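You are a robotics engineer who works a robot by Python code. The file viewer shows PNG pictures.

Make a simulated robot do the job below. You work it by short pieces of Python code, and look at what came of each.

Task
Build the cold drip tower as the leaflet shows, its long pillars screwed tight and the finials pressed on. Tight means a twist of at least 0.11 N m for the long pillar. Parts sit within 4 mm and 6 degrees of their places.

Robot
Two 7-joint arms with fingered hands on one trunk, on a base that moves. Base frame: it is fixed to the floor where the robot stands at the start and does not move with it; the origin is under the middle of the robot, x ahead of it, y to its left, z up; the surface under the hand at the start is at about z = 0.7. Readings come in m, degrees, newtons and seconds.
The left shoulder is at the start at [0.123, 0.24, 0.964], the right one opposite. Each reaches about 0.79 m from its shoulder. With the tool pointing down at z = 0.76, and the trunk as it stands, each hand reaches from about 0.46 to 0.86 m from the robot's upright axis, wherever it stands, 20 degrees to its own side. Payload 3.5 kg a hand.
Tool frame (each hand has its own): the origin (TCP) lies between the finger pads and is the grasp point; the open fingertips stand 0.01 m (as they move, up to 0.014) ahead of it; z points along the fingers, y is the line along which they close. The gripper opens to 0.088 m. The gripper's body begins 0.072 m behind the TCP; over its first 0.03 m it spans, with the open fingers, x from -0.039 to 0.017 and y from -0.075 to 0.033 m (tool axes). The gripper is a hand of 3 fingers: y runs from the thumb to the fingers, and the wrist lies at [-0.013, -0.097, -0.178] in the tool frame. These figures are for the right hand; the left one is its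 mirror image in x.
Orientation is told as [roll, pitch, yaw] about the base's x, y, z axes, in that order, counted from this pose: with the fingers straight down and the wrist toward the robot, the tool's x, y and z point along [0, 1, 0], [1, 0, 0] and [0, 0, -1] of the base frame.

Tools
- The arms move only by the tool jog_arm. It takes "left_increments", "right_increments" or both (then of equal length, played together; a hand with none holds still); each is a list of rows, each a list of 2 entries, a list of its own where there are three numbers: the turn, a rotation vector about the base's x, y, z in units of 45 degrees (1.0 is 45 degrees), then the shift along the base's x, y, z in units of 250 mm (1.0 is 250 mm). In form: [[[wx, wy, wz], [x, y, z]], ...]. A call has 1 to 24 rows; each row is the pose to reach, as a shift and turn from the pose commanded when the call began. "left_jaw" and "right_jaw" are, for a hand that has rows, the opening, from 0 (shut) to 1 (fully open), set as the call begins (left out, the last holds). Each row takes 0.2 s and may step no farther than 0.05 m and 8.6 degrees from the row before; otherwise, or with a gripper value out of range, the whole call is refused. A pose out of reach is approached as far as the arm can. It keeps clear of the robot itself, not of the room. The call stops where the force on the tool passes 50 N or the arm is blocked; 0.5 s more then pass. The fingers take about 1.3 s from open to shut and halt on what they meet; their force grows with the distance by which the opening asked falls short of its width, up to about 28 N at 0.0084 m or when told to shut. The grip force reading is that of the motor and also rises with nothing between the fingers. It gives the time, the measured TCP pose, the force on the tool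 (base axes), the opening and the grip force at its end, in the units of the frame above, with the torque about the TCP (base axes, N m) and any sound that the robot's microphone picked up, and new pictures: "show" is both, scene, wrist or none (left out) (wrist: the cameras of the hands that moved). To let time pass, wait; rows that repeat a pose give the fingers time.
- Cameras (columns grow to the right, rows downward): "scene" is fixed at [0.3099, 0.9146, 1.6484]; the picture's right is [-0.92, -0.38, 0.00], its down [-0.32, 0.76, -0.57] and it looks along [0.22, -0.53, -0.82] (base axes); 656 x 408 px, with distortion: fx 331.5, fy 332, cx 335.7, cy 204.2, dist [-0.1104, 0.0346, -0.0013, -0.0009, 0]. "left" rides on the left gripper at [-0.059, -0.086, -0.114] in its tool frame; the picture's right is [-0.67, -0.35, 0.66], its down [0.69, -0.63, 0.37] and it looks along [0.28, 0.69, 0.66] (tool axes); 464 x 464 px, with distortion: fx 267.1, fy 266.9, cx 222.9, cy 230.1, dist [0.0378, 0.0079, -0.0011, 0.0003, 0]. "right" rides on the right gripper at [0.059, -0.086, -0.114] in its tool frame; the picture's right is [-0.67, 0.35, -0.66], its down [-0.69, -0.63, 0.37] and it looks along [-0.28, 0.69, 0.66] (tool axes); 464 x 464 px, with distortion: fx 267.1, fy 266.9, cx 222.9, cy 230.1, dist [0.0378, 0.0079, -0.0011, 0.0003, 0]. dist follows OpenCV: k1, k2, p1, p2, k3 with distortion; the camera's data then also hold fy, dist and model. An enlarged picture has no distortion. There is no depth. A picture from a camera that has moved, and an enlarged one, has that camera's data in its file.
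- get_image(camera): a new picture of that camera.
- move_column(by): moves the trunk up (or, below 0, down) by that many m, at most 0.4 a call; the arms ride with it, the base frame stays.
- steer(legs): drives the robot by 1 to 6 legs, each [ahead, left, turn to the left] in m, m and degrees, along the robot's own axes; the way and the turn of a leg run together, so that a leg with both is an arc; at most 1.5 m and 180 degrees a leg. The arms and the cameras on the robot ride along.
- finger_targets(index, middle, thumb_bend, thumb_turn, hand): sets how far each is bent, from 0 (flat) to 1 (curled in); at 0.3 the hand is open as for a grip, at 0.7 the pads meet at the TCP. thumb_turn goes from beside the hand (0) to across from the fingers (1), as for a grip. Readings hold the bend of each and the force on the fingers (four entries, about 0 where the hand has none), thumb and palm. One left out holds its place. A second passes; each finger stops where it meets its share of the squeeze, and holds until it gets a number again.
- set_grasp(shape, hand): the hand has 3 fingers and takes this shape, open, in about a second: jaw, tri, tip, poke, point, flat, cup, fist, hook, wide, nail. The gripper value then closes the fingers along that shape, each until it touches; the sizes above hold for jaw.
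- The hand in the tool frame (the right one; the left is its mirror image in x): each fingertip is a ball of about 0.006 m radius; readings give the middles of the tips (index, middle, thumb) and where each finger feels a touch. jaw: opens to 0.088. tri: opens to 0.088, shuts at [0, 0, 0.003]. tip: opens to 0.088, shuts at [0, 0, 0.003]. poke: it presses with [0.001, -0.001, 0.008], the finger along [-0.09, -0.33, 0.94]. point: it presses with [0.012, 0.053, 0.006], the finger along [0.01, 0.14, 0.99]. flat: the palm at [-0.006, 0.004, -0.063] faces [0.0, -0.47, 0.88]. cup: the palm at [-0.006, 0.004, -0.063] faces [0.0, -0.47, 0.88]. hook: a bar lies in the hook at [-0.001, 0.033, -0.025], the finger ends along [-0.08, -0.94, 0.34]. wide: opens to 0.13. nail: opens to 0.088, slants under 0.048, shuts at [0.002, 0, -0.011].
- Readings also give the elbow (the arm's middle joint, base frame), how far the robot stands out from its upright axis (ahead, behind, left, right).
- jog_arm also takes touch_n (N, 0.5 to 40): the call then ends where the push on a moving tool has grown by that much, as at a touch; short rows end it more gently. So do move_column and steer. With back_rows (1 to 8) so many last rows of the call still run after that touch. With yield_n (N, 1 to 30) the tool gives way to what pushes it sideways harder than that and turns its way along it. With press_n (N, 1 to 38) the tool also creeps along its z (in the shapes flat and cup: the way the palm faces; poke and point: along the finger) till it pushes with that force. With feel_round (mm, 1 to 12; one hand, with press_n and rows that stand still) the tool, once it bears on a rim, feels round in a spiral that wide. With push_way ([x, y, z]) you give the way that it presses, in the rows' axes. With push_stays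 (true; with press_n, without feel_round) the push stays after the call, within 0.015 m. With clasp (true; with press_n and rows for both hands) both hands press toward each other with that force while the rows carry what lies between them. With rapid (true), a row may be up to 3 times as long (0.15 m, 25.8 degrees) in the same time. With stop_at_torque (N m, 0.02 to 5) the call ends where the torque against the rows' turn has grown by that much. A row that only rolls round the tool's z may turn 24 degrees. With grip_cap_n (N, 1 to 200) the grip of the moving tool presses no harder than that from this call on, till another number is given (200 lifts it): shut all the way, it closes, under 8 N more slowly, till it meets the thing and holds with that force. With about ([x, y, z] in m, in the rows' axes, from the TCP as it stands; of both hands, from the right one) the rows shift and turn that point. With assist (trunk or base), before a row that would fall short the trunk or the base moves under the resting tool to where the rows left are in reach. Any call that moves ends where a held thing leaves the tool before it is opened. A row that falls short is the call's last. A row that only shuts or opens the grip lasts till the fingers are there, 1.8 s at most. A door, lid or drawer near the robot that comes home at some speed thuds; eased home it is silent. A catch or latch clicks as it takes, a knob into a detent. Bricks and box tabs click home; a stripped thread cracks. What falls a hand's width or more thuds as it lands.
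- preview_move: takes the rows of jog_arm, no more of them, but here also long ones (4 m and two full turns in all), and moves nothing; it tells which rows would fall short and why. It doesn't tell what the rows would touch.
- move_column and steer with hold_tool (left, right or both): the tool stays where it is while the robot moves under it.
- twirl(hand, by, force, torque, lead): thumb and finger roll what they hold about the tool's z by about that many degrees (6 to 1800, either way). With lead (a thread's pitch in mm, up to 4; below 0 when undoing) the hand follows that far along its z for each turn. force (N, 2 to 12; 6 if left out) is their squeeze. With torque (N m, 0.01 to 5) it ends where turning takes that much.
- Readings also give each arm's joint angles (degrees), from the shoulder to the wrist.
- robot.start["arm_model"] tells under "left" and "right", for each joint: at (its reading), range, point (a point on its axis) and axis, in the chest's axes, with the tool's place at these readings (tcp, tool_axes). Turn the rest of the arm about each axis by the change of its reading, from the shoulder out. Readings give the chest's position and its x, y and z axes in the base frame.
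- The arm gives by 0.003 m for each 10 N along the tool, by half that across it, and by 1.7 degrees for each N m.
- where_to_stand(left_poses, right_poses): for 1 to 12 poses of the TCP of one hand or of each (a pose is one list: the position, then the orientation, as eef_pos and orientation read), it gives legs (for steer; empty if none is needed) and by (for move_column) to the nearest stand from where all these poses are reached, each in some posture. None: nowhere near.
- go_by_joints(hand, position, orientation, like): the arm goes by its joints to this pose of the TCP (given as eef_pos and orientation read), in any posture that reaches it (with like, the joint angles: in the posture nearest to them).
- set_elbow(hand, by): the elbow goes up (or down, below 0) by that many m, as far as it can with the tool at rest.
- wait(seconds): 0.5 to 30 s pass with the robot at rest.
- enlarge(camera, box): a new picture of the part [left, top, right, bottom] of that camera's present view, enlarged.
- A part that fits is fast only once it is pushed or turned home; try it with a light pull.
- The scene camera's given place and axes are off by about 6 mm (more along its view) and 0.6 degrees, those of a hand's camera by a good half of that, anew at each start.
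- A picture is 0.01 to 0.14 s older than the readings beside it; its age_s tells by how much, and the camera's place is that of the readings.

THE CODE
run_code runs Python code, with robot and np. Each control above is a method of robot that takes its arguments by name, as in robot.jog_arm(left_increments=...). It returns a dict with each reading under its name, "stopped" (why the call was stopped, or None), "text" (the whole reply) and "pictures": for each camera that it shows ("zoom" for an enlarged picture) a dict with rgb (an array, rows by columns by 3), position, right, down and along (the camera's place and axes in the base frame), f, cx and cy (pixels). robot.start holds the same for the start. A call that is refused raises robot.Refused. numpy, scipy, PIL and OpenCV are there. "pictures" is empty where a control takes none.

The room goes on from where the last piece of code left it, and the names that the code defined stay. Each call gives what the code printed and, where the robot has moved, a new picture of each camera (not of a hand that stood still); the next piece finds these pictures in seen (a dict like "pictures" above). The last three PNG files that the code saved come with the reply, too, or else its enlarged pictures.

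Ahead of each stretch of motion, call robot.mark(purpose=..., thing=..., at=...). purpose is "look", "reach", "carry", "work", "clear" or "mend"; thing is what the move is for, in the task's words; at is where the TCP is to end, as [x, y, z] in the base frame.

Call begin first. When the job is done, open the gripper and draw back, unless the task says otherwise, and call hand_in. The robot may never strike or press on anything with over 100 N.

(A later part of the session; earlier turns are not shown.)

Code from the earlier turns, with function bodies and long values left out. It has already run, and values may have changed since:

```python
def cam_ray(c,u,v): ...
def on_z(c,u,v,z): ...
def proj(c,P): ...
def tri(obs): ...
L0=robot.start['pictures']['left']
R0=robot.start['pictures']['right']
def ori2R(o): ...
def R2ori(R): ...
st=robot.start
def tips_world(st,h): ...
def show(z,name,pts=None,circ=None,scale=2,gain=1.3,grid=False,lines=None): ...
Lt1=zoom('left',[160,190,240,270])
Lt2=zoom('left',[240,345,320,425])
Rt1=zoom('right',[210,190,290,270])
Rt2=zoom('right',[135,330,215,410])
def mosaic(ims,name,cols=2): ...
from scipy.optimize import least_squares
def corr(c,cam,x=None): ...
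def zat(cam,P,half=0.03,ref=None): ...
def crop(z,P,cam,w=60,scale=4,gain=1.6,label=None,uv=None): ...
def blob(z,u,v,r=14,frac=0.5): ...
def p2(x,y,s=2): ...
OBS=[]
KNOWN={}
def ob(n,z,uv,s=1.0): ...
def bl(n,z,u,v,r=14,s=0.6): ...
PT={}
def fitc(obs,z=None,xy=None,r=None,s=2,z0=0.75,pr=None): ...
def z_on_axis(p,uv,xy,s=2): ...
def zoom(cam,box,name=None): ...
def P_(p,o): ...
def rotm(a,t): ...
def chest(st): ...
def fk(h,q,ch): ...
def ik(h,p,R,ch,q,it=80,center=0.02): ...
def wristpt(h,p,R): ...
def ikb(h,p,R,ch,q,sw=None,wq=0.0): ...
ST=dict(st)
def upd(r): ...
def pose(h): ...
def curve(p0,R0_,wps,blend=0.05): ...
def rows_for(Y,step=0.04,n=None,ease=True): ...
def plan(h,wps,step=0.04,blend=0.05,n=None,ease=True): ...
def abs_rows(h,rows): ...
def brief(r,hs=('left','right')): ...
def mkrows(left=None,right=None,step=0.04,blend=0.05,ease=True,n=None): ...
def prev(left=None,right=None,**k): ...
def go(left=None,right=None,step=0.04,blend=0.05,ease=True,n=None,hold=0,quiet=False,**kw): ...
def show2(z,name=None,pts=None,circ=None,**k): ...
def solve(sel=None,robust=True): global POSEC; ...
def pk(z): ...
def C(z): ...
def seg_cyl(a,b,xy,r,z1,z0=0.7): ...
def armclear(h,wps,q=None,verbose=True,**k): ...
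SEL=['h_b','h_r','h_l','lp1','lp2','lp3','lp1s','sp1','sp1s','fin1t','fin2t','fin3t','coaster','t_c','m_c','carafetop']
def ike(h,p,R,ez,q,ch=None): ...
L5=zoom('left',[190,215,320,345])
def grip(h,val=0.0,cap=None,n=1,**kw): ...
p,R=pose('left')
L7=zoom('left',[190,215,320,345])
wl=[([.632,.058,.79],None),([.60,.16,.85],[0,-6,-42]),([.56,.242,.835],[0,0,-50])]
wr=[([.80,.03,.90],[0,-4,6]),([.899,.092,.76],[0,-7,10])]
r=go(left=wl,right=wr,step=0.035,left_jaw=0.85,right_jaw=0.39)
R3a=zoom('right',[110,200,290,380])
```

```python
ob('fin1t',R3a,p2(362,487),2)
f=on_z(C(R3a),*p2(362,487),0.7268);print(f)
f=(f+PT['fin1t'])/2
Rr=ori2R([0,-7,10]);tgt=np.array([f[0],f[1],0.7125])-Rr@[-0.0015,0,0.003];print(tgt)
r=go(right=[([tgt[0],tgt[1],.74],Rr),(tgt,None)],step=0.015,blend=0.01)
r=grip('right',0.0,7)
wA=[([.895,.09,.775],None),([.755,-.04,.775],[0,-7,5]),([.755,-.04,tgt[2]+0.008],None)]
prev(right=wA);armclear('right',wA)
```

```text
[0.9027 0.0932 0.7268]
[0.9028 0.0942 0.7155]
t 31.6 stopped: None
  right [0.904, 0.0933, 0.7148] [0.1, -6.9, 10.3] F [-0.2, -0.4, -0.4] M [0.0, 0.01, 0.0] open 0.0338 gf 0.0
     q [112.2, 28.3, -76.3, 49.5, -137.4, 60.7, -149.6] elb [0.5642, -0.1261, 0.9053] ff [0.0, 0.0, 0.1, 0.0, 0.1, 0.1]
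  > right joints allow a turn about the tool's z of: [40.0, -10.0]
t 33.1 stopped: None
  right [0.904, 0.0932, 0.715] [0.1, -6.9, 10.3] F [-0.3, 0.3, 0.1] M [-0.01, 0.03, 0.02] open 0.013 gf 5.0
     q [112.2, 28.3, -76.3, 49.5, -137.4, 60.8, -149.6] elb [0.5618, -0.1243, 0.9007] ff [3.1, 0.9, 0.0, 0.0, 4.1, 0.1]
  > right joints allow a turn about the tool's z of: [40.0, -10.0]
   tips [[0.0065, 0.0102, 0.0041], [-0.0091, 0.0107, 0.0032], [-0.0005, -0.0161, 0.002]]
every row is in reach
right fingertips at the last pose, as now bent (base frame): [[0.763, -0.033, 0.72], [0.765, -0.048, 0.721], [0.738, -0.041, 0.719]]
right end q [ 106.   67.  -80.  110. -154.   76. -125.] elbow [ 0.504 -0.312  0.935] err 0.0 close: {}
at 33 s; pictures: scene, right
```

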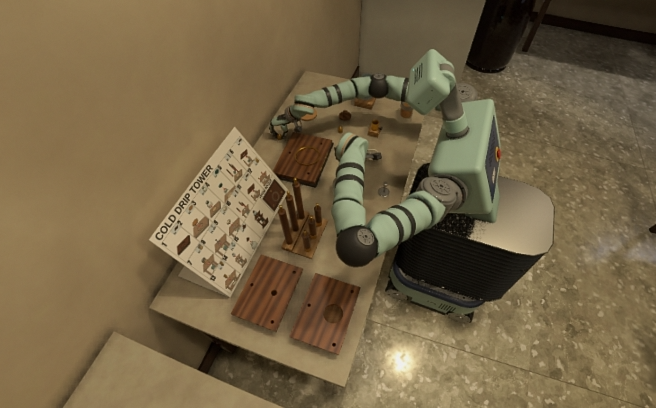

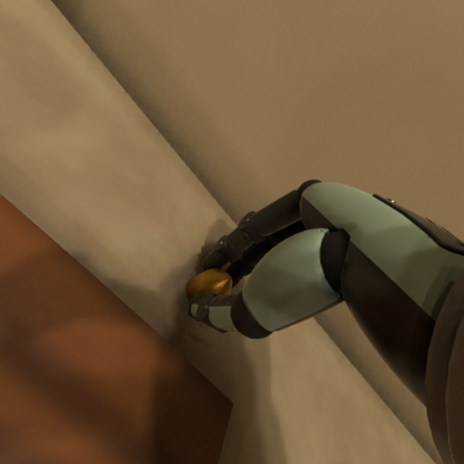

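```python
robot.mark(purpose='carry',thing='finial',at=[0.755,-0.04,0.715])
r=go(right=wA,step=0.03,blend=0.03)
p,R=pose('right')
r=go(right=[([p[0],p[1],0.7135],None)],step=0.004,ease=False,touch_n=1.8)
print(r['right_opening'])
```

```text
t 36.8 stopped: None
  right [0.7538, -0.0396, 0.723] [-0.2, -6.9, 4.9] F [-0.4, -0.5, -0.2] M [-0.02, 0.01, 0.04] open 0.0115 gf 7.7
     q [105.8, 66.5, -78.9, 110.9, -154.3, 77.3, -125.3] elb [0.5019, -0.3143, 0.9325] ff [4.6, 2.2, 0.0, 0.1, 6.3, 0.1]
  > right joints allow a turn about the tool's z of: [330.0, -40.0]
t 38.8 stopped: stopped in row 3 (right hand): the force on the tool changed by as much as was asked; the commanded pose now lies on the row's line, as far along as the tool got
  right [0.7534, -0.0381, 0.7149] [-0.2, -6.9, 4.9] F [-0.4, 0.4, 0.3] M [-0.02, 0.02, 0.02] open 0.0116 gf 7.2
     q [104.9, 66.2, -79.2, 110.7, -155.3, 76.6, -124.5] elb [0.5022, -0.3127, 0.9312] ff [4.7, 2.7, 0.0, 0.1, 7.0, 0.1]
  > right joints allow a turn about the tool's z of: [330.0, -40.0]
  > stopped in row 3 (right hand): the force on the tool changed by as much as was asked; the commanded pose now lies on the row's line, as far along as the tool got
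0.0116
at 39 s; pictures: scene, right
```

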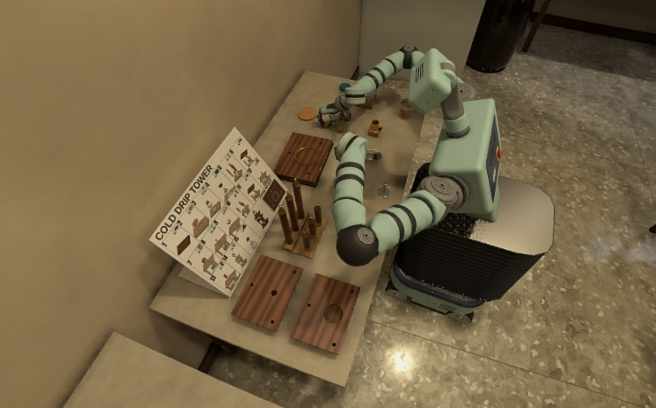

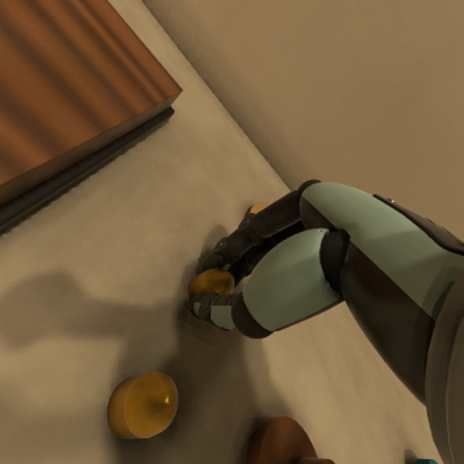

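```python
robot.mark(purpose='clear',thing='finial',at=[0.755,-0.04,0.76])
r=grip('right',0.36)
w=[([.755,-.04,.765],None),([.857,-.081,.765],[0,0,0]),([.858,-.081,.735],None)]
prev(right=w+[([.858,-.081,.71],None)]);armclear('right',w)
robot.mark(purpose='reach',thing='coaster',at=[0.858,-0.081,0.71])
r=go(right=w,step=0.028,blend=0.03,right_jaw=1.0)
R4a=zoom('right',[95,200,305,410]);co=PT['coaster']
show2(R4a,'a.png',tips_world(ST,'right'),circ=[(co,0.042)],gain=1.6)
Z4=zoom('scene',[285,92,355,136]);show2(Z4,'b.png',tips_world(ST,'right'),circ=[(co,0.042)],gain=1.6)
print(r['right_fingertips'])
```

```text
t 40.1 stopped: None
  right [0.7536, -0.0385, 0.7146] [-0.2, -6.9, 4.9] F [-0.5, 0.0, 0.7] M [0.0, 0.0, -0.01] open 0.0315 gf 0.1
     q [104.8, 66.2, -79.2, 110.7, -155.3, 76.5, -124.5] elb [0.5022, -0.3127, 0.9312] ff [0.1, 0.0, 0.1, 0.0, 0.1, 0.0]
  > right joints allow a turn about the tool's z of: [330.0, -40.0]
   tips [[0.004, 0.0215, 0.0035], [-0.0101, 0.0207, 0.0034], [-0.0004, -0.0225, 0.0023]]
every row is in reach
right fingertips at the last pose, as now bent (base frame): [[0.88, -0.077, 0.707], [0.879, -0.092, 0.707], [0.835, -0.082, 0.708]]
right end q [ 108.   56.  -76.   75. -134.   71. -149.] elbow [ 0.532 -0.266  0.929] err 0.0 close: {('fore', 'globe'): np.float64(0.038)}
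t 42.4 stopped: None
  right [0.8595, -0.0826, 0.7358] [0.3, 0.0, 0.0] F [0.0, -1.0, 0.1] M [-0.03, 0.0, -0.03] open 0.082 gf 0.1
     q [109.1, 57.3, -77.4, 76.2, -133.7, 70.8, -147.7] elb [0.5287, -0.2675, 0.9341] ff [0.0, 0.0, 0.0, 0.0, 0.0, 0.1]
  > right joints allow a turn about the tool's z of: [80.0, -20.0]
[[0.0052, 0.0485, 0.0029], [-0.009, 0.05, 0.0044], [0.0001, -0.0498, 0.001]]
at 43 s; pictures: scene, right, a.png, b.png
```

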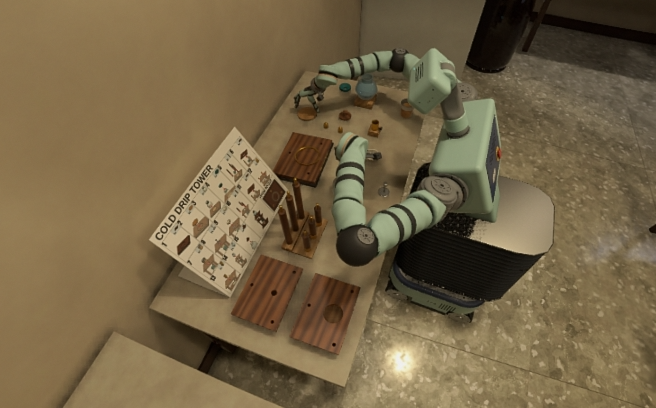

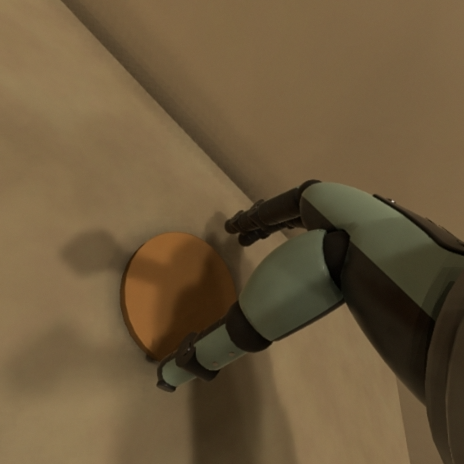

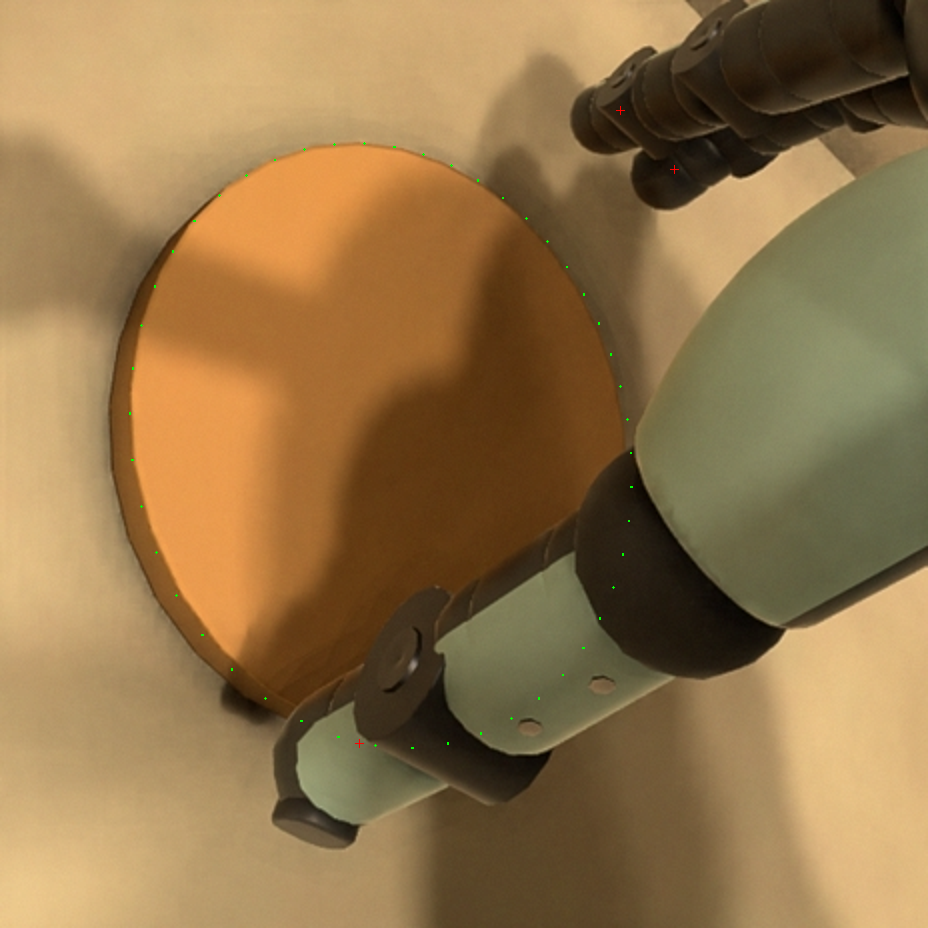

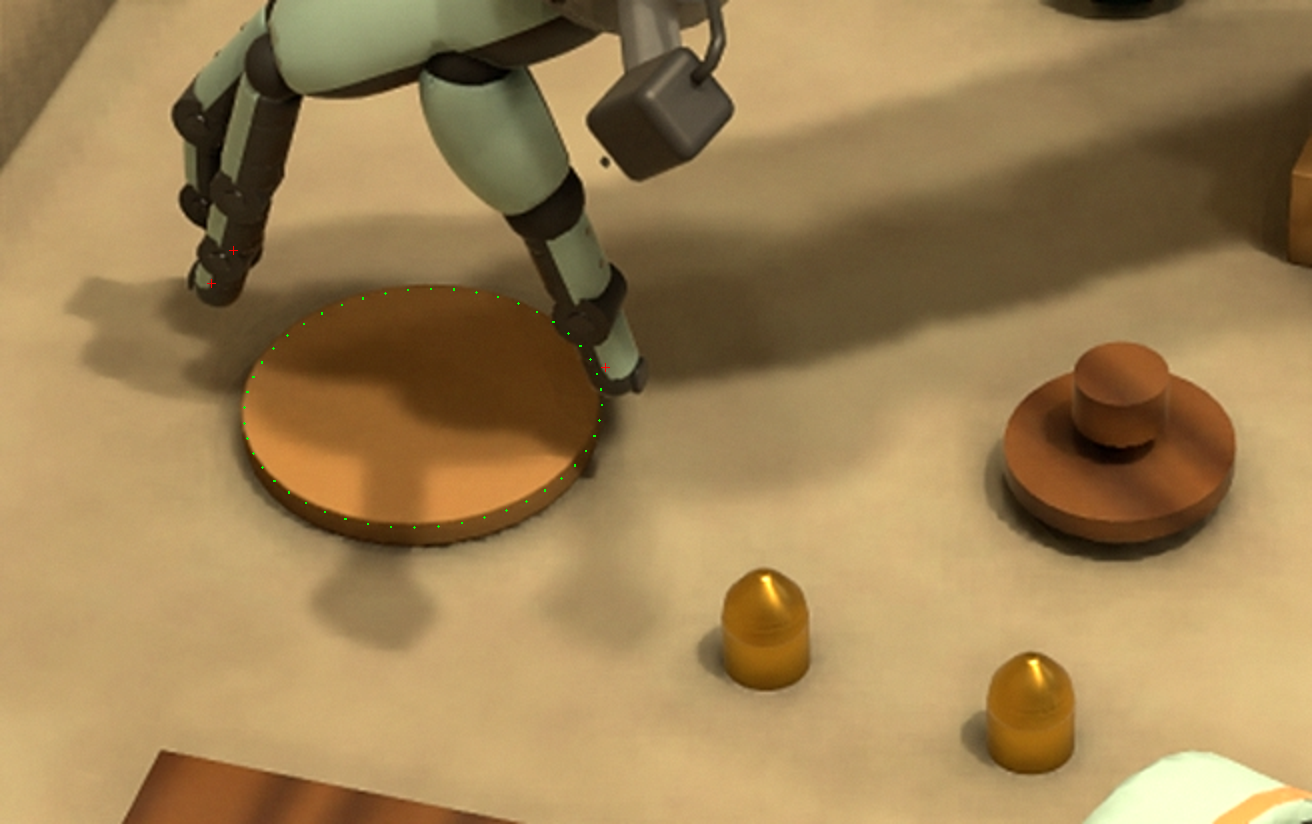

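```python
def camR(z):
    R=np.stack([z['right'],z['down'],z['along']],1).astype(float);U,_,Vt=np.linalg.svd(R);return U@Vt
MNT={}
for h,z_ in(('left',L0),('right',R0)):
    R=ori2R(st[h+'_orientation']);p=np.array(st[h+'_eef_pos'])
    MNT[h]=(R.T@(z_['position']-p),R.T@camR(z_));print(h,MNT[h])
def toolpose(z):
    t,M=MNT[z['cam']];R=camR(z)@M.T;return np.array(z['position'])-R@t,R
def sync(z):
    p,R=toolpose(z);h=z['cam'];ST[h+'_eef_pos']=p;ST[h+'_orientation']=R2ori(R);return p,R
print(toolpose(R4a)[0],R2ori(toolpose(R4a)[1]),ST['right_eef_pos'])
sync(R4a)
c4=fitc([(R4a,[(131,413),(135,360),(172,252),(250,172),(355,143),(478,183),(560,262),(608,360),(622,425),(160,555),(232,668)])],z=0.7079,pr='coaster')
p,R=pose('right');print(R.T@(c4[:3]-p))
show2(R4a,'a.png',tips_world(ST,'right'),circ=[(c4[:3],c4[3])],gain=2.2)
```

```text
left (array([-0.0566, -0.0859, -0.1136]), array([[-0.6709,  0.685 ,  0.284 ],
       [-0.3491, -0.6297,  0.694 ],
       [ 0.6542,  0.3664,  0.6616]]))
right (array([ 0.0585, -0.085 , -0.1134]), array([[-0.6696, -0.6858, -0.2852],
       [ 0.3479, -0.6288,  0.6954],
       [-0.6563,  0.3664,  0.6596]]))
[ 0.8581 -0.0816  0.7342] [ 0.201   0.1086 -0.0135] [0.8595, -0.0826, 0.7358]
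coaster [ 0.8585 -0.0823  0.7079  0.0415] rms mm 0.15
[-0.0008  0.0005  0.0263]
at 43 s; pictures: a.png
```

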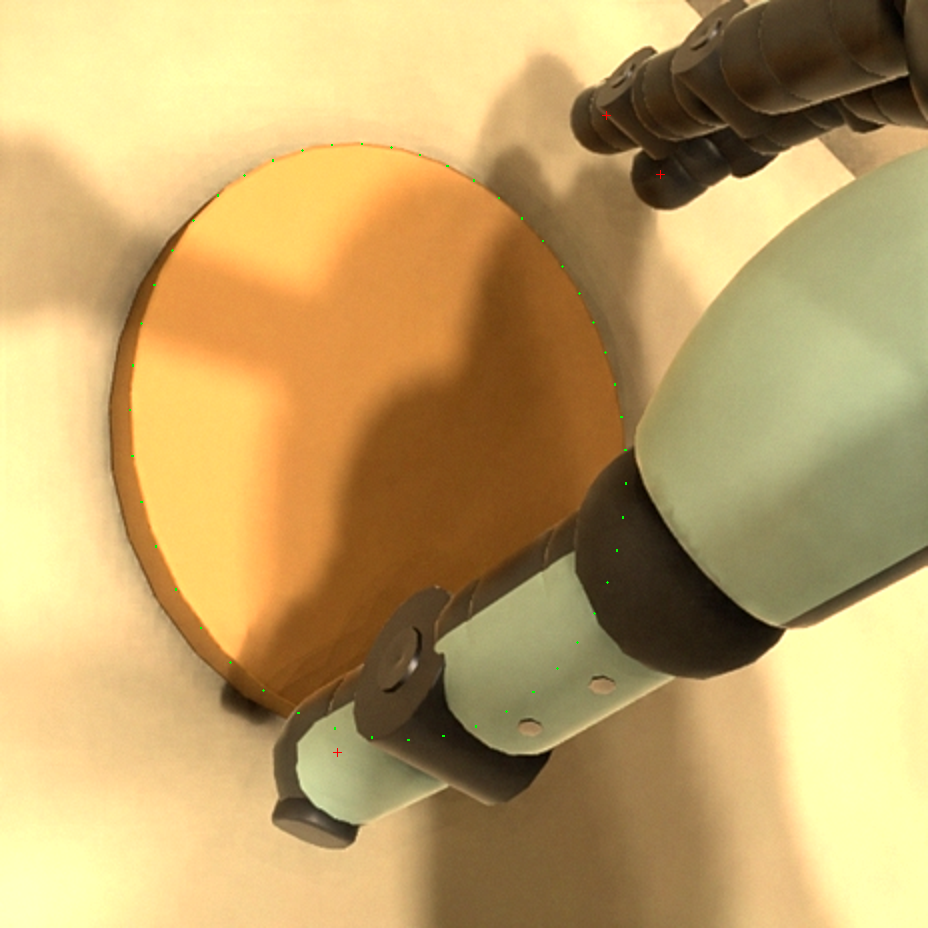

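```python
for h in('left','right'):
    for i in range(2):
        g=robot.get_image(camera=h);z_=g['pictures'][h]
        print(h,z_['position'],z_['along'],g.get(h+'_eef_pos'),g.get(h+'_orientation'))
print(g.keys())
print(seen['right']['position'],R4a['position'])
```

```text
left [0.4592 0.2698 0.9488] [ 0.6645 -0.3456 -0.6626] None None
left [0.4592 0.2698 0.9488] [ 0.6645 -0.3456 -0.6626] None None
right [ 0.7734 -0.0235  0.848 ] [ 0.6943 -0.283  -0.6616] None None
right [ 0.7734 -0.0235  0.848 ] [ 0.6943 -0.283  -0.6616] None None
dict_keys(['stopped', 'text', 'taken', 'pictures'])
[ 0.7734 -0.0235  0.848 ] [ 0.7733 -0.0235  0.848 ]
at 46 s; pictures: none, as the robot has not moved
```

```python
Mr=(MNT['right'][1]+np.diag([-1,1,1])@MNT['left'][1]@np.diag([-1,1,1]))/2
U,_,Vt=np.linalg.svd(Mr);Mr=U@Vt;Ml=np.diag([-1,1,1])@Mr@np.diag([-1,1,1])
MNT={'right':(np.array([.059,-.086,-.114]),Mr),'left':(np.array([-.059,-.086,-.114]),Ml)}
def intool(z):
    t,M=MNT[z['cam']];return dict(z,position=t,right=M[:,0],down=M[:,1],along=M[:,2],rigid=True)
OBS[:]=[o for o in OBS if not o[1].get('rigid')]
cnt=[0]
def tipob(z,tips,uvs,s=2,sg=0.0005):
    zz=intool(z)
    for t,uv in zip(tips,uvs):
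        if uv is None: continue
        n='tip%d'%cnt[0];cnt[0]+=1;KNOWN[n]=(np.array(t,float),0.0005)
        d=np.linalg.norm(np.array(t)-zz['position'])
        ob(n,zz,p2(*uv,s),sg/d*z['f']*(1.6 if t[1]<0 else 1))
ro=[[0.005,0.049,0.0024],[-0.009,0.05,0.0035],[0,-0.05,0.001]];lo=[[-a,b,c] for a,b,c in ro]
tipob(Lt1,lo,[(295,202),(215,285),None],1);tipob(Lt2,lo,[None,None,(262,245)],1)
tipob(Rt1,ro,[(138,202),(213,282),None],1);tipob(Rt2,ro,[None,None,(200,232)],1)
tipob(R4a,ro,[(604,121),(666,176),(328,762)])
tipob(R3a,[[0.0048,0.0226,0.003],[-0.009,0.023,0.0031],[0.0,-0.023,0.0022]],[(563,268),(638,339),(436,603)])
tipob(L5,[[-0.0052,0.021,0.003],[0.009,0.0215,0.0033],[0.0,-0.0218,0.002]],[(271,298),(158,404),(458,752)])
tipob(L7,[[-0.005,0.022,0.003],[0.0093,0.022,0.0033],[0.0,-0.022,0.0022]],[(271,289),(147,399),(463,765)])
POSE_S=[.0008]*3+[.0025]*3
solve(SEL)
def CT(z): return corr(intool(z),z['cam'])
c4=fitc([(R4a,[(131,413),(135,360),(172,252),(250,172),(355,143),(478,183),(560,262),(608,360),(622,425),(160,555),(232,668)])],z=0.7079,pr='coaster')
def rel(z,P):
    """world point as measured by picture z -> tool frame"""
    c=C(z);ct=CT(z);return ct['position']+camR(ct)@(camR(c).T@(np.array(P[:3])-c['position']))
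print(rel(R4a,c4))
```

```text
scene [ 1.54 -5.34 -5.56] [-0.091 -0.175  0.421] sd [2.3 1.8 2.7]
left [-0.6  -2.32  9.34] [0.071 0.369 0.009] sd [0.5 0.5 0.8]
right [-0.44 -0.42 -1.24] [0.533 0.1   0.159] sd [0.6 0.6 1. ]
chi2 75.2 obs 152
  pose left [0.722  0.154  0.9661] [-0.3  0.3  0. ] [ 0.   -0.01  0.06]
  pose left [0.7964 0.1346 0.8441] [ 1.1 -0.1 -0.5] [0.01 0.11 0.01]
  pose right [ 0.5493 -0.0025  1.1062] [ 0.1 -0.1  0. ] [0.02 0.04 0.02]
  pose right [0.791  0.1323 0.8642] [-0.2 -0.3  0. ] [ 0.03 -0.02  0.01]
h_b [0.8115 0.1709 0.7306] [1.  0.6 1.2]
h_r [0.7187 0.0823 0.7306] [0.9 0.6 1.2]
h_l [0.7015 0.2374 0.7306] [0.9 0.5 1.2]
lp1 [0.6471 0.4085 0.9224] [1.  0.7 1. ]
lp2 [0.6445 0.4585 0.9224] [1.  0.8 1. ]
lp3 [0.6417 0.5087 0.9224] [1.  0.9 1. ]
lp1s [0.6471 0.4085 0.8956] [1.  0.7 1. ]
sp1 [0.5851 0.4055 0.8227] [0.8 0.7 1.1]
sp1s [0.5851 0.4055 0.8007] [0.8 0.7 1.2]
fin1t [0.9039 0.0936 0.727 ] [1.3 0.6 1.4]
fin2t [0.9051 0.1776 0.727 ] [1.4 0.7 1.4]
fin3t [ 0.6866 -0.038   0.727 ] [1.  0.8 1.4]
coaster [ 0.8581 -0.0817  0.7083] [1.6 1.2 1.9]
t_c [0.6023 0.6821 0.7376] [1.2 1.5 1.5]
m_c [0.4225 0.6726 0.7372] [1.2 1.6 1.5]
carafetop [0.5599 0.2432 0.7893] [1.  0.9 1.7]
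coaster [ 0.8597 -0.0826  0.7079  0.0416] rms mm 0.17
[-0.0004  0.0005  0.0259]
at 46 s; pictures: none, as the robot has not moved
```

```python
ST['right_eef_pos']=[0.8594,-0.0825,0.7348];ST['right_orientation']=[0.25,0.05,0.0]
r=go(right=[([.8602,-.0824,.722],[0,-1.3,0]),([.8602,-.0824,.7085],None)],step=0.005,blend=0.004,ease=False,touch_n=2.5)
R5=zoom('right',[125,195,305,405]);show2(R5,'a.png',None,gain=2.2)
Z4=zoom('scene',[285,92,335,126]);show2(Z4,'b.png',None,gain=1.8)
```

```text
t 49.5 stopped: None
  right [0.8584, -0.0828, 0.7091] [0.0, -1.5, 0.0] F [-0.5, -0.4, -0.1] M [0.0, 0.03, 0.01] open 0.082 gf 0.0
     q [106.2, 56.8, -77.8, 77.2, -137.0, 67.5, -143.6] elb [0.5294, -0.2706, 0.9233] ff [0.2, 0.1, 0.0, 0.0, 0.1, 0.0]
  > right joints allow a turn about the tool's z of: [80.0, -20.0]
at 51 s; pictures: scene, right, a.png, b.png
```

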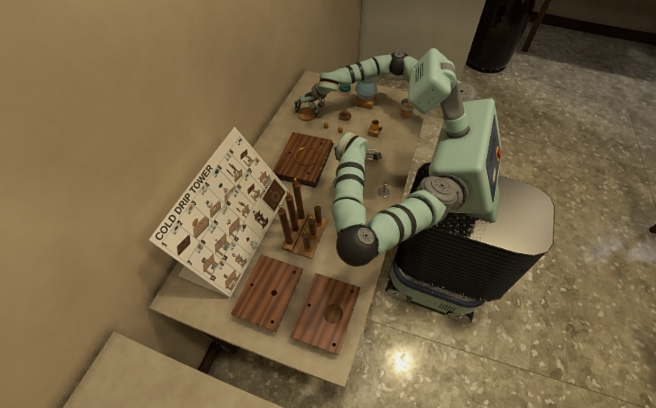

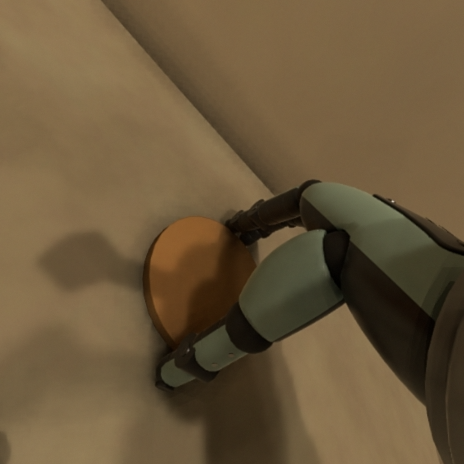

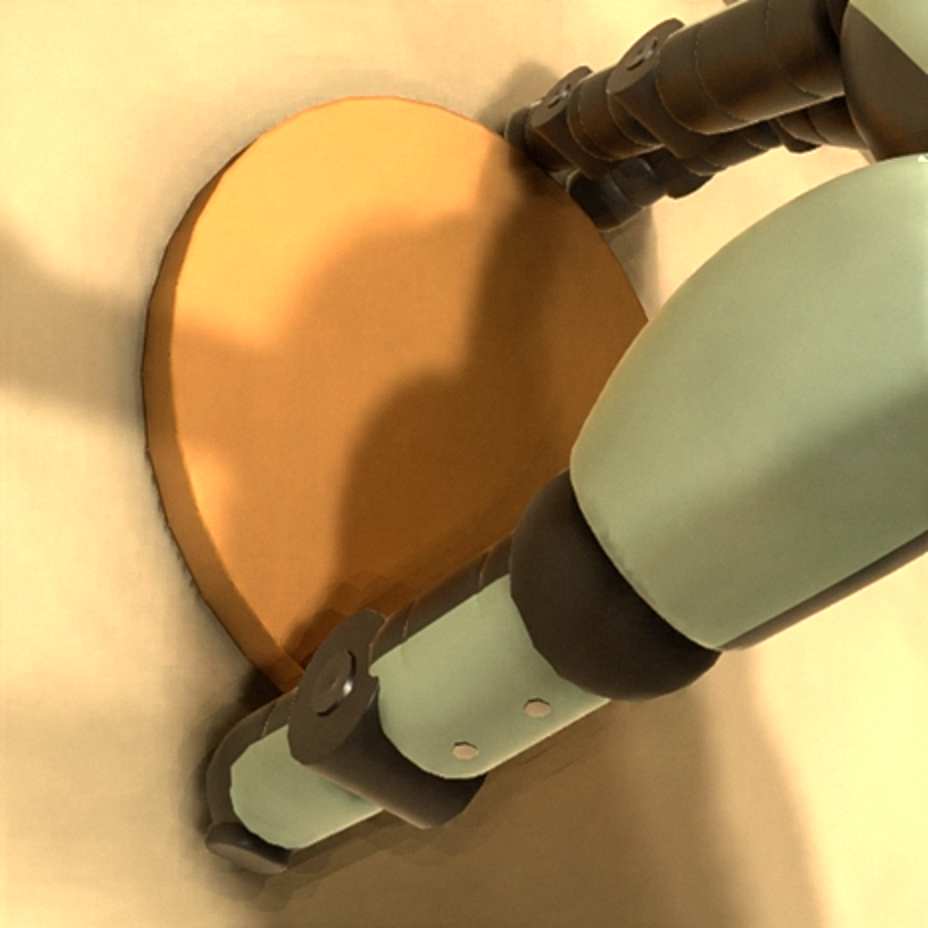

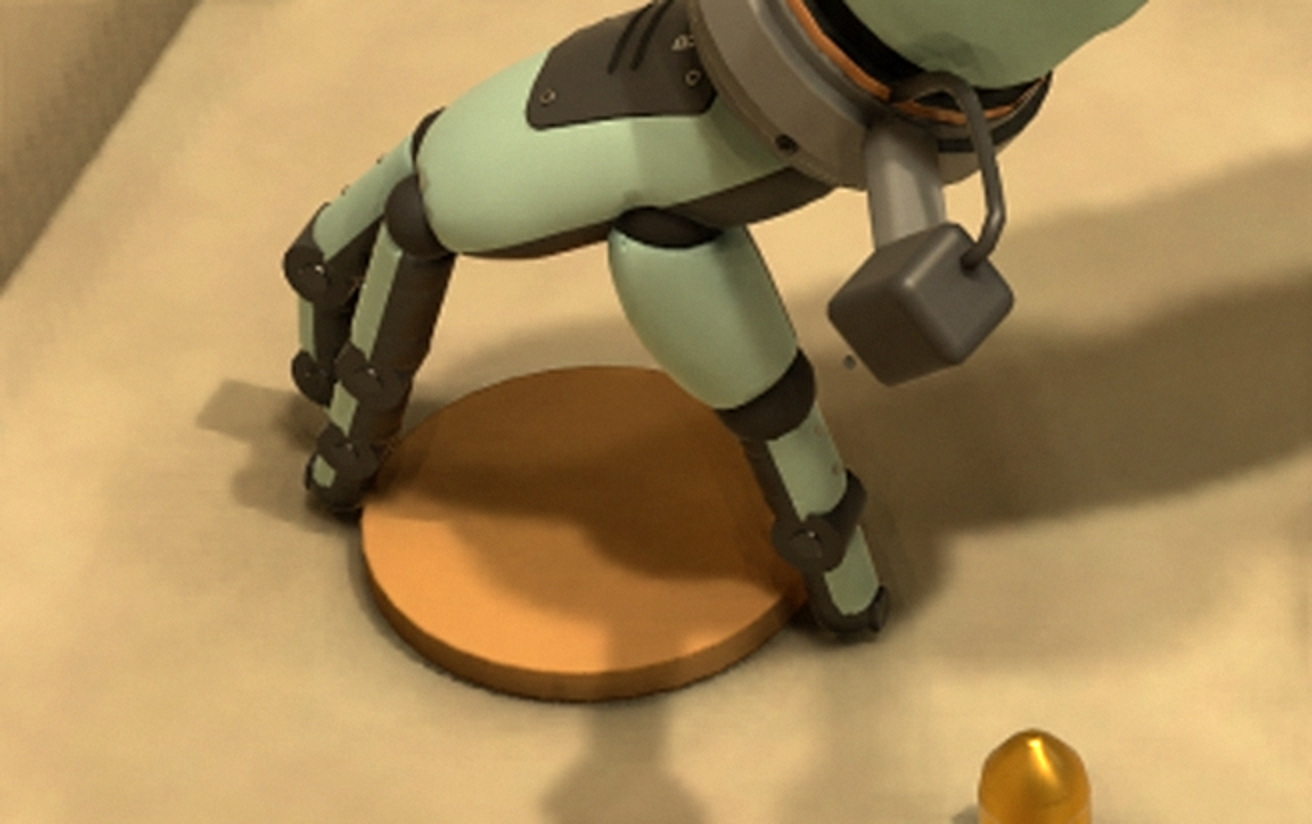

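```python
Z3=[[0,0,0],[0,0,0]]
r=upd(robot.jog_arm(right_increments=[Z3]*3,press_n=2.5));brief(r,['right'])
r=grip('right',0.0,7,n=2,press_n=2)
```

```text
t 53.3 stopped: None
  right [0.8606, -0.0819, 0.7074] [0.0, -1.5, 0.0] F [0.1, -0.7, 0.9] M [0.05, 0.06, -0.03] open 0.0804 gf 0.1
     q [106.1, 56.7, -77.8, 76.9, -136.9, 67.4, -143.7] elb [0.5285, -0.2719, 0.921] ff [0.0, 0.3, 0.0, 0.0, 0.9, 0.0]
  > right joints allow a turn about the tool's z of: [80.0, -20.0]
t 54.4 stopped: None
  right [0.8606, -0.0822, 0.7077] [0.0, -1.5, 0.1] F [-0.3, -0.5, 3.6] M [-0.04, 0.02, -0.01] open 0.0783 gf 6.9
     q [106.1, 56.6, -77.8, 76.8, -137.0, 67.3, -143.7] elb [0.5285, -0.2719, 0.921] ff [1.8, 1.8, 0.1, 0.0, 3.7, 0.1]
  > right joints allow a turn about the tool's z of: [80.0, -20.0]
   tips [[0.0049, 0.0457, 0.0046], [-0.0089, 0.045, 0.0038], [-0.0004, -0.0485, 0.0032]]
at 54 s; pictures: scene
```

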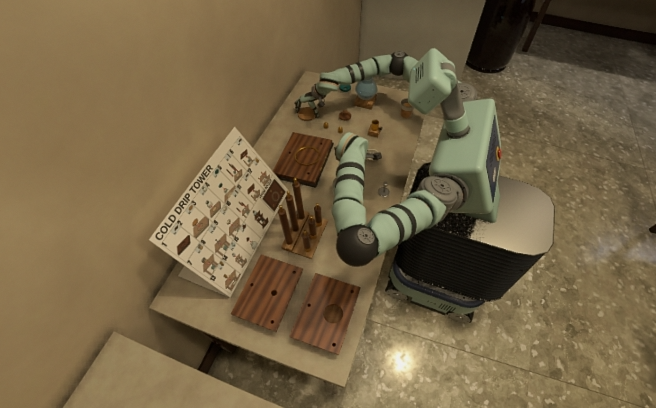

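```python
KNOWN['coaster']=(np.array([np.nan,np.nan,0.7062]),0.0006)
solve(SEL)
def basegeo():
    m=(PT['h_r']+PT['h_l'])/2;t=PT['h_l']-PT['h_r'];t/=np.linalg.norm(t);n=PT['h_b']-m;L=np.linalg.norm(n);n/=L
    yaw=np.degrees((np.arctan2(n[1],n[0])+np.arctan2(-t[0],t[1]))/2)
    return m+n*L*30/102,yaw
CEN,YAW=basegeo();print(CEN,YAW)
p,R=pose('right')
w=[([p[0],p[1],.775],None),([CEN[0]+.001,CEN[1],.785],[0,-1.4,6]),([CEN[0]+.001,CEN[1],.757],None)]
prev(right=w,step=0.025);armclear('right',w)
robot.mark(purpose='carry',thing='coaster',at=[CEN[0],CEN[1],0.742])
r=go(right=w,step=0.025,blend=0.035)
R6=zoom('right',[100,190,310,400]);show2(R6,'a.png',None,gain=2.2)
Z6=zoom('scene',[278,132,338,174]);show2(Z6,'b.png',None,gain=1.8)
```

```text
scene [ 1.57 -5.8  -6.73] [-0.14  -0.188  0.418] sd [2.3 1.8 2.4]
left [-0.56 -2.34  9.57] [0.053 0.361 0.027] sd [0.5 0.5 0.8]
right [-0.48 -0.48 -1.12] [0.503 0.111 0.158] sd [0.6 0.6 1. ]
chi2 76.2 obs 152
  pose left [0.722  0.154  0.9661] [-0.3  0.2  0.2] [ 0.01 -0.01  0.06]
  pose left [0.7964 0.1346 0.8441] [ 1.1 -0.1 -0.4] [0.   0.11 0.01]
  pose right [ 0.5493 -0.0025  1.1062] [ 0.2 -0.   0. ] [0.02 0.05 0.02]
  pose right [0.791  0.1323 0.8642] [-0.2 -0.3  0. ] [ 0.03 -0.02  0.01]
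h_b [0.812  0.1709 0.7297] [0.9 0.6 0.9]
h_r [0.7191 0.0822 0.7297] [0.8 0.6 0.9]
h_l [0.7019 0.2375 0.7297] [0.8 0.5 0.9]
lp1 [0.6474 0.4087 0.9221] [0.9 0.7 0.9]
lp2 [0.6448 0.4587 0.9221] [1.  0.8 0.9]
lp3 [0.642  0.509  0.9221] [1.  0.8 0.9]
lp1s [0.6474 0.4087 0.8952] [0.9 0.7 1. ]
sp1 [0.5853 0.4058 0.8222] [0.8 0.7 1. ]
sp1s [0.5853 0.4058 0.8002] [0.8 0.7 1.1]
fin1t [0.9047 0.0934 0.726 ] [1.1 0.6 1. ]
fin2t [0.9059 0.1776 0.726 ] [1.2 0.7 1. ]
fin3t [ 0.687  -0.0383  0.726 ] [0.9 0.8 1. ]
coaster [ 0.8593 -0.0825  0.7064] [1.1 0.9 0.6]
t_c [0.6025 0.6828 0.737 ] [1.2 1.4 1.4]
m_c [0.4224 0.6732 0.7367] [1.2 1.5 1.4]
carafetop [0.5601 0.2433 0.7886] [1.  0.9 1.6]
[0.7404 0.1631 0.7297] 6.254371787834328
every row is in reach
right fingertips at the last pose, as now bent (base frame): [[0.785, 0.173, 0.754], [0.785, 0.159, 0.755], [0.692, 0.158, 0.754]]
right end q [ 121.   33.  -83.   86. -147.   89. -126.] elbow [ 0.561 -0.135  0.958] err 0.0 close: {('fore', 'globe'): np.float64(0.033)}
t 58.8 stopped: None
  right [0.7401, 0.1645, 0.7571] [0.2, -1.1, 5.8] F [-0.1, -0.2, -0.4] M [0.05, -0.04, -0.01] open 0.0782 gf 7.1
     q [121.9, 33.3, -83.0, 87.7, -146.4, 89.7, -124.8] elb [0.5556, -0.1364, 0.9634] ff [5.1, 2.5, 0.0, 0.0, 7.9, 0.0]
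  > right joints allow a turn about the tool's z of: [60.0, -40.0]
at 59 s; pictures: scene, right, a.png, b.png
```

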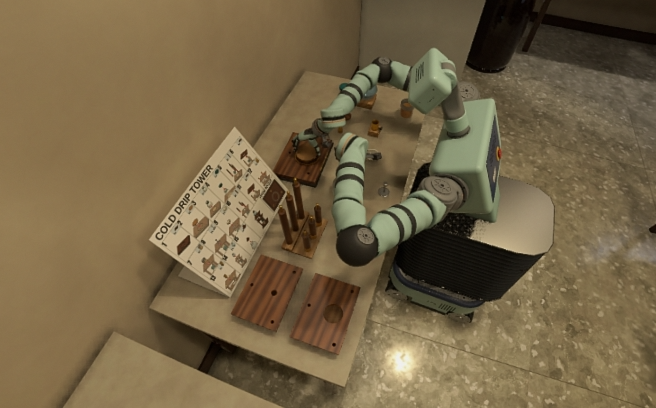

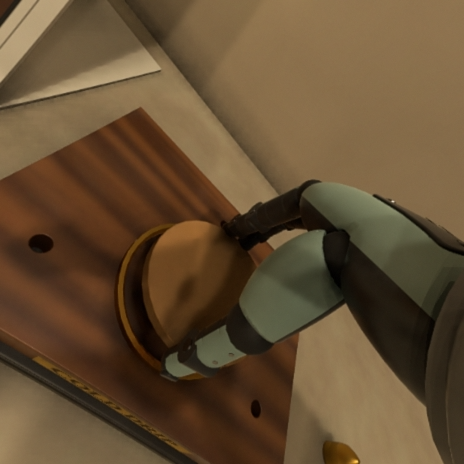

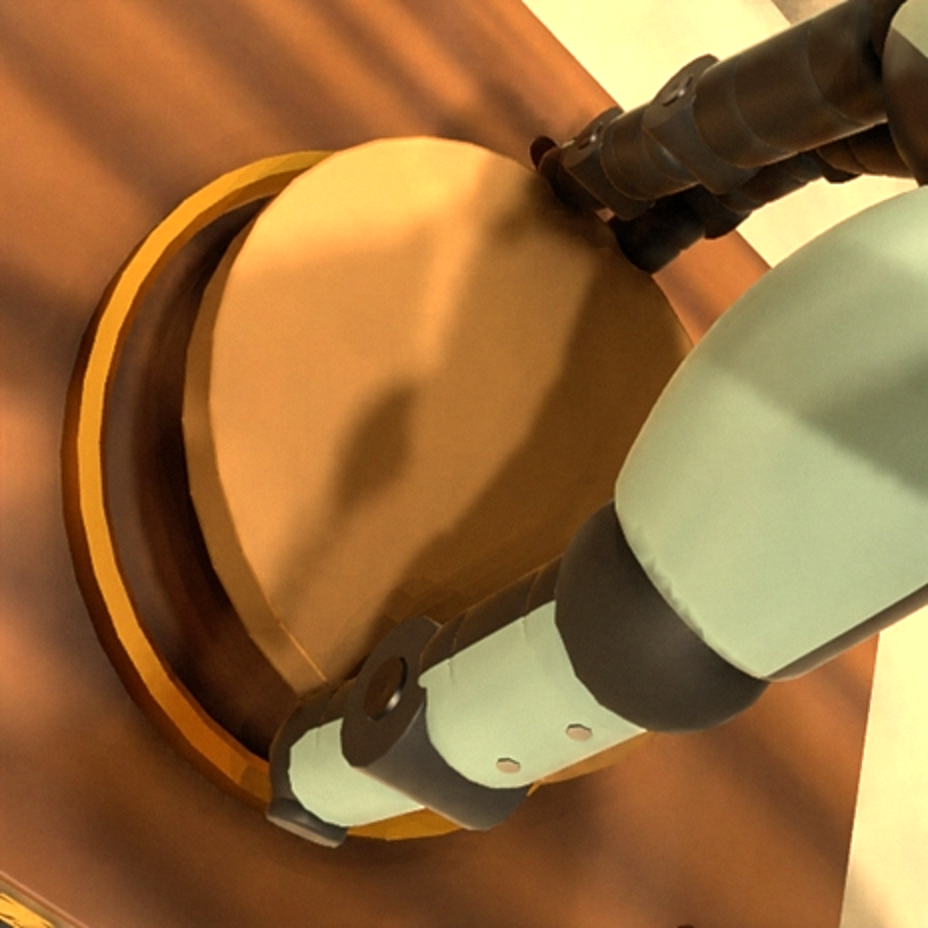

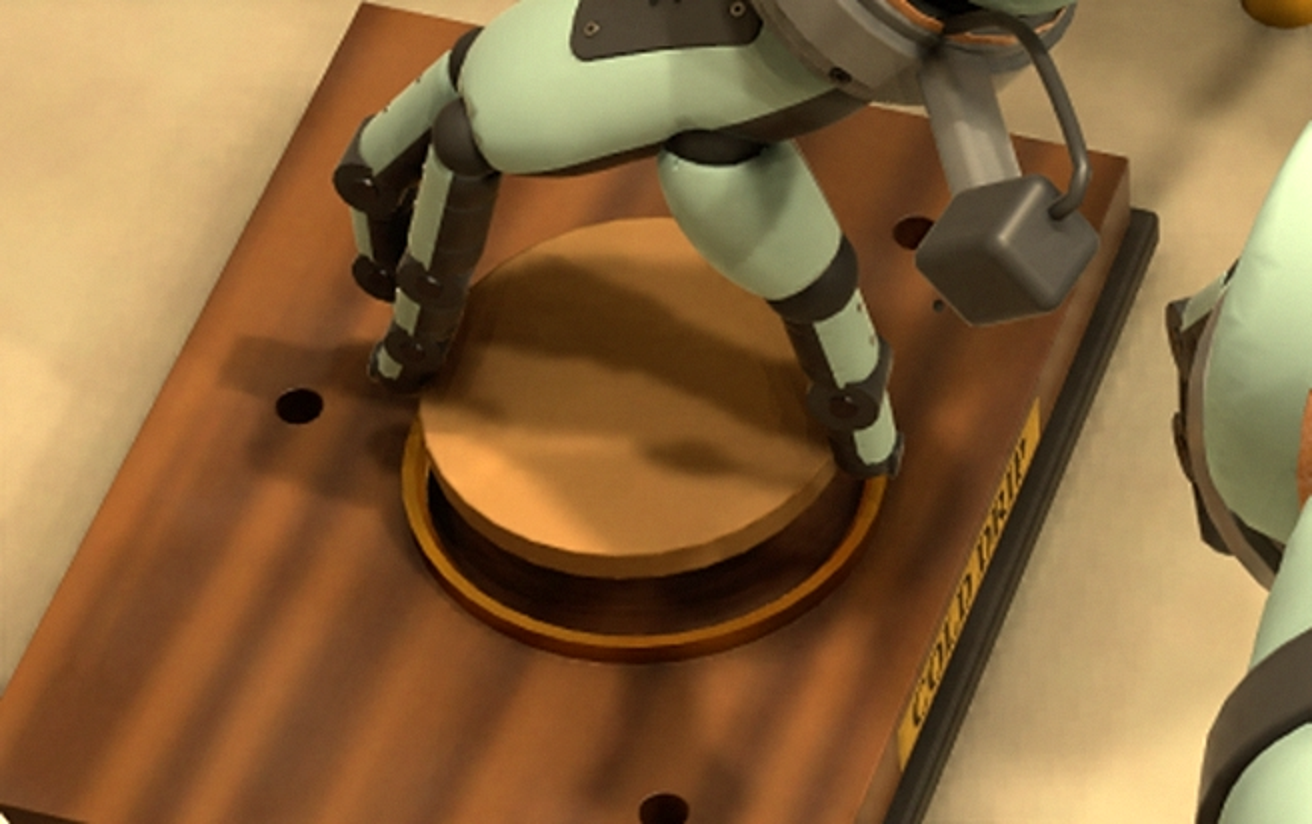

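```python
R6b=zoom('right',[0,195,90,285]);R6c=zoom('right',[215,370,295,450]);R6d=zoom('right',[100,70,180,150])
def autohole(n,z,r=None,s=1.0):
    uv=proj(C(z),PT[n])[0];d=np.linalg.norm(PT[n]-C(z)['position']);rr=int(r or z['f']*0.005/d*2.4+6)
    b=blob(z,uv[0],uv[1],rr);print(n,uv,np.round(b,1));ob(n,z,b[:2],s);return b
autohole('h_l',R6b,s=2);autohole('h_r',R6c,s=2)
mosaic([show2(R6b,None,[PT['h_l']],scale=1),show2(R6c,None,[PT['h_r']],scale=1),show2(R6d,None,[PT['c_fl']],scale=1)],'a.png',3)
```

```text
h_l [195.5338 245.8518] [ 208.8  250.1 8975. ]
h_r [225.0859 225.8115] [ 235.   227.5 4660. ]
at 59 s; pictures: a.png
```

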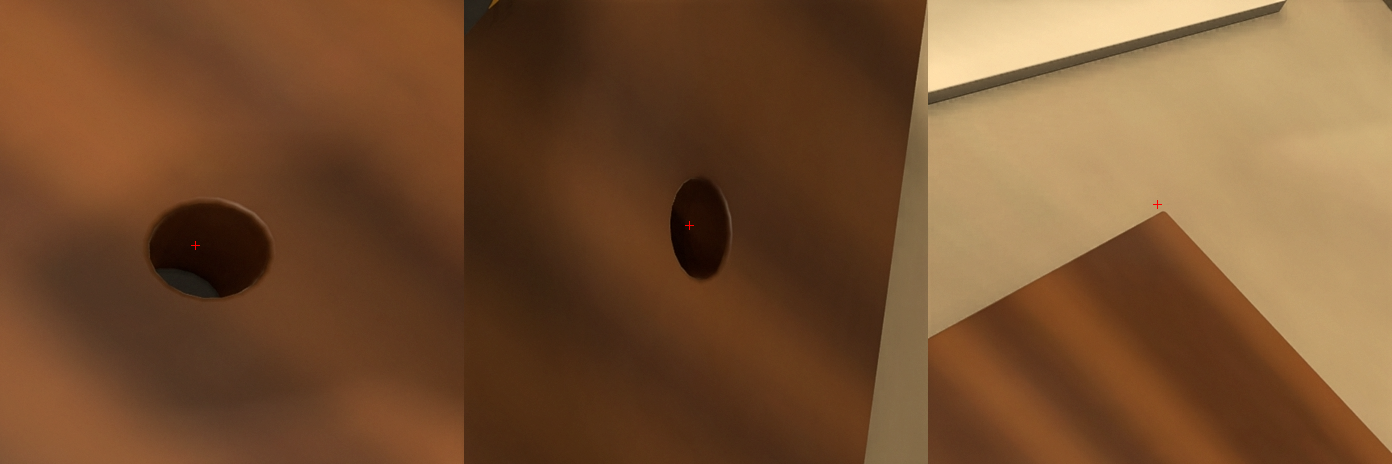

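```python
OBS.pop();OBS.pop()
ob('h_l',R6b,(209,249),2);ob('h_r',R6c,(701-464,228),2);ob('c_fl',R6d,(1164-928,209),2)
solve(['h_b','h_r','h_l']);CEN,YAW=basegeo();print(CEN,YAW)
def fit3(obs,c0,r=None,s=2,pr='',fixn=False):
    cs=[(C(p),cam_ray(C(p),*np.array([p2(*q,s) for q in pts]).T)) for p,pts in obs]
    def f(x):
        n=np.array([x[3],x[4],1.0]);n/=np.linalg.norm(n);o=[]
        for c,d in cs:
            t=((x[:3]-c['position'])@n)/(d@n);P=c['position']+d*t[:,None]
            o.append(np.linalg.norm(P-x[:3],axis=1)-x[5])
        o.append([0 if r is None else (x[5]-r)*5,x[3]*(1 if fixn else 1e-4),x[4]*(1 if fixn else 1e-4)])
        return np.concatenate(o)
    s_=least_squares(f,np.r_[c0[:3],0,0,r or 0.03],x_scale=[.001]*3+[.02]*2+[.001]);x=s_.x
    print(pr,x[:3],'tilt',np.degrees(x[3:5]).round(1),'r %.4f rms %.2f'%(x[5],1000*np.sqrt(np.mean(s_.fun**2))));return x
cc=fit3([(R6,[(330,156),(420,136),(500,155),(260,215),(225,285),(210,390),(222,490),(265,595),(325,680),(660,290),(690,340)]),(Z6,[(419,400),(440,470),(520,533),(620,555),(720,541),(800,495),(480,280),(560,233),(650,217)])],[.74,.163,.755],pr='coaster')
rr=fit3([(R6,[(103,450),(112,370),(140,285),(185,235),(108,540),(140,630),(200,712),(262,760),(260,188)]),(Z6,[(427,500),(460,570),(540,620),(630,635),(730,620),(820,565),(866,500)])],[.74,.163,.734],pr='ring inner',fixn=True)
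print(rel(R6,cc),rel(R6,rr),C(R6)['position'],toolpose(R6)[0])
```

```text
scene [ 1.82 -5.74 -6.33] [-0.125 -0.202  0.429] sd [2.2 1.7 2.3]
left [-0.58 -2.35  9.58] [0.061 0.367 0.012] sd [0.5 0.5 0.8]
right [-0.57 -0.41 -1.15] [0.526 0.131 0.189] sd [0.6 0.5 0.8]
chi2 77.7 obs 155
  pose left [0.7964 0.1346 0.8441] [ 1.1 -0.2 -0.5] [0.01 0.11 0.01]
  pose right [ 0.5493 -0.0025  1.1062] [0.2 0.  0. ] [0.   0.05 0.01]
  pose right [0.791  0.1323 0.8642] [-0.1 -0.3  0.1] [ 0.03 -0.01  0.01]
  pose right [0.647  0.2127 0.8695] [-0.6 -0.1 -0.1] [ 0.04 -0.06  0.05]
h_b [0.8121 0.1708 0.7299] [0.8 0.5 0.8]
h_r [0.7191 0.0821 0.73  ] [0.7 0.6 0.8]
h_l [0.702  0.2373 0.7299] [0.7 0.5 0.8]
[0.7404 0.163  0.73  ] 6.2461368203195
coaster [0.741  0.1616 0.7552] tilt [0.5 3.5] r 0.0419 rms 0.37
ring inner [0.7398 0.1637 0.7344] tilt [0. 0.] r 0.0430 rms 0.26
[-0.0022  0.0004  0.0015] [ 0.0001 -0.0009  0.0223] [0.6459 0.2141 0.8697] [0.7406 0.1629 0.7571]
at 59 s; pictures: none, as the robot has not moved
```

```python
def jog(h,d,rot=(0,0,0),n=None,step=0.004,pre=None,hold=0,**kw):
    """relative move: d in m, rot = rotvec deg; pre = fraction of the way by which the sideways part is done"""
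    d=np.array(d,float);rot=np.array(rot,float)
    n=n or max(1,int(np.ceil(max(np.linalg.norm(d)/step,np.linalg.norm(rot)/6))))
    rows=[]
    for i in range(1,n+1):
        t=i/n;s=min(1,t/pre) if pre else t
        rows.append([list(map(float,rot*s/45)),[float(d[0]*s/.25),float(d[1]*s/.25),float(d[2]*t/.25)]])
    rows+= [rows[-1]]*hold
    r=upd(robot.jog_arm(**{h+'_increments':rows},**kw));brief(r,[h]);return r
r=jog('right',[-0.0012,0.0021,-0.018],[2.5,0,0],pre=0.45,step=0.003,touch_n=2)
R7=zoom('right',[100,190,310,400]);show2(R7,'a.png',None,gain=2.2)
Z7=zoom('scene',[278,132,338,174]);show2(Z7,'b.png',None,gain=1.8)
```

```text
t 60.7 stopped: stopped in row 7 (right hand): the force on the tool changed by as much as was asked; the commanded pose now lies on the row's line, as far along as the tool got
  right [0.7386, 0.1655, 0.7446] [2.1, -1.7, 5.7] F [0.5, -0.4, 0.5] M [-0.01, 0.03, -0.03] open 0.0781 gf 7.0
     q [119.9, 33.7, -82.8, 89.1, -148.1, 87.7, -121.8] elb [0.5558, -0.1387, 0.9539] ff [4.8, 2.3, 0.0, 0.0, 7.5, 0.0]
  > right joints allow a turn about the tool's z of: [70.0, -40.0]
  > stopped in row 7 (right hand): the force on the tool changed by as much as was asked; the commanded pose now lies on the row's line, as far along as the tool got
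at 61 s; pictures: scene, right, a.png, b.png
```

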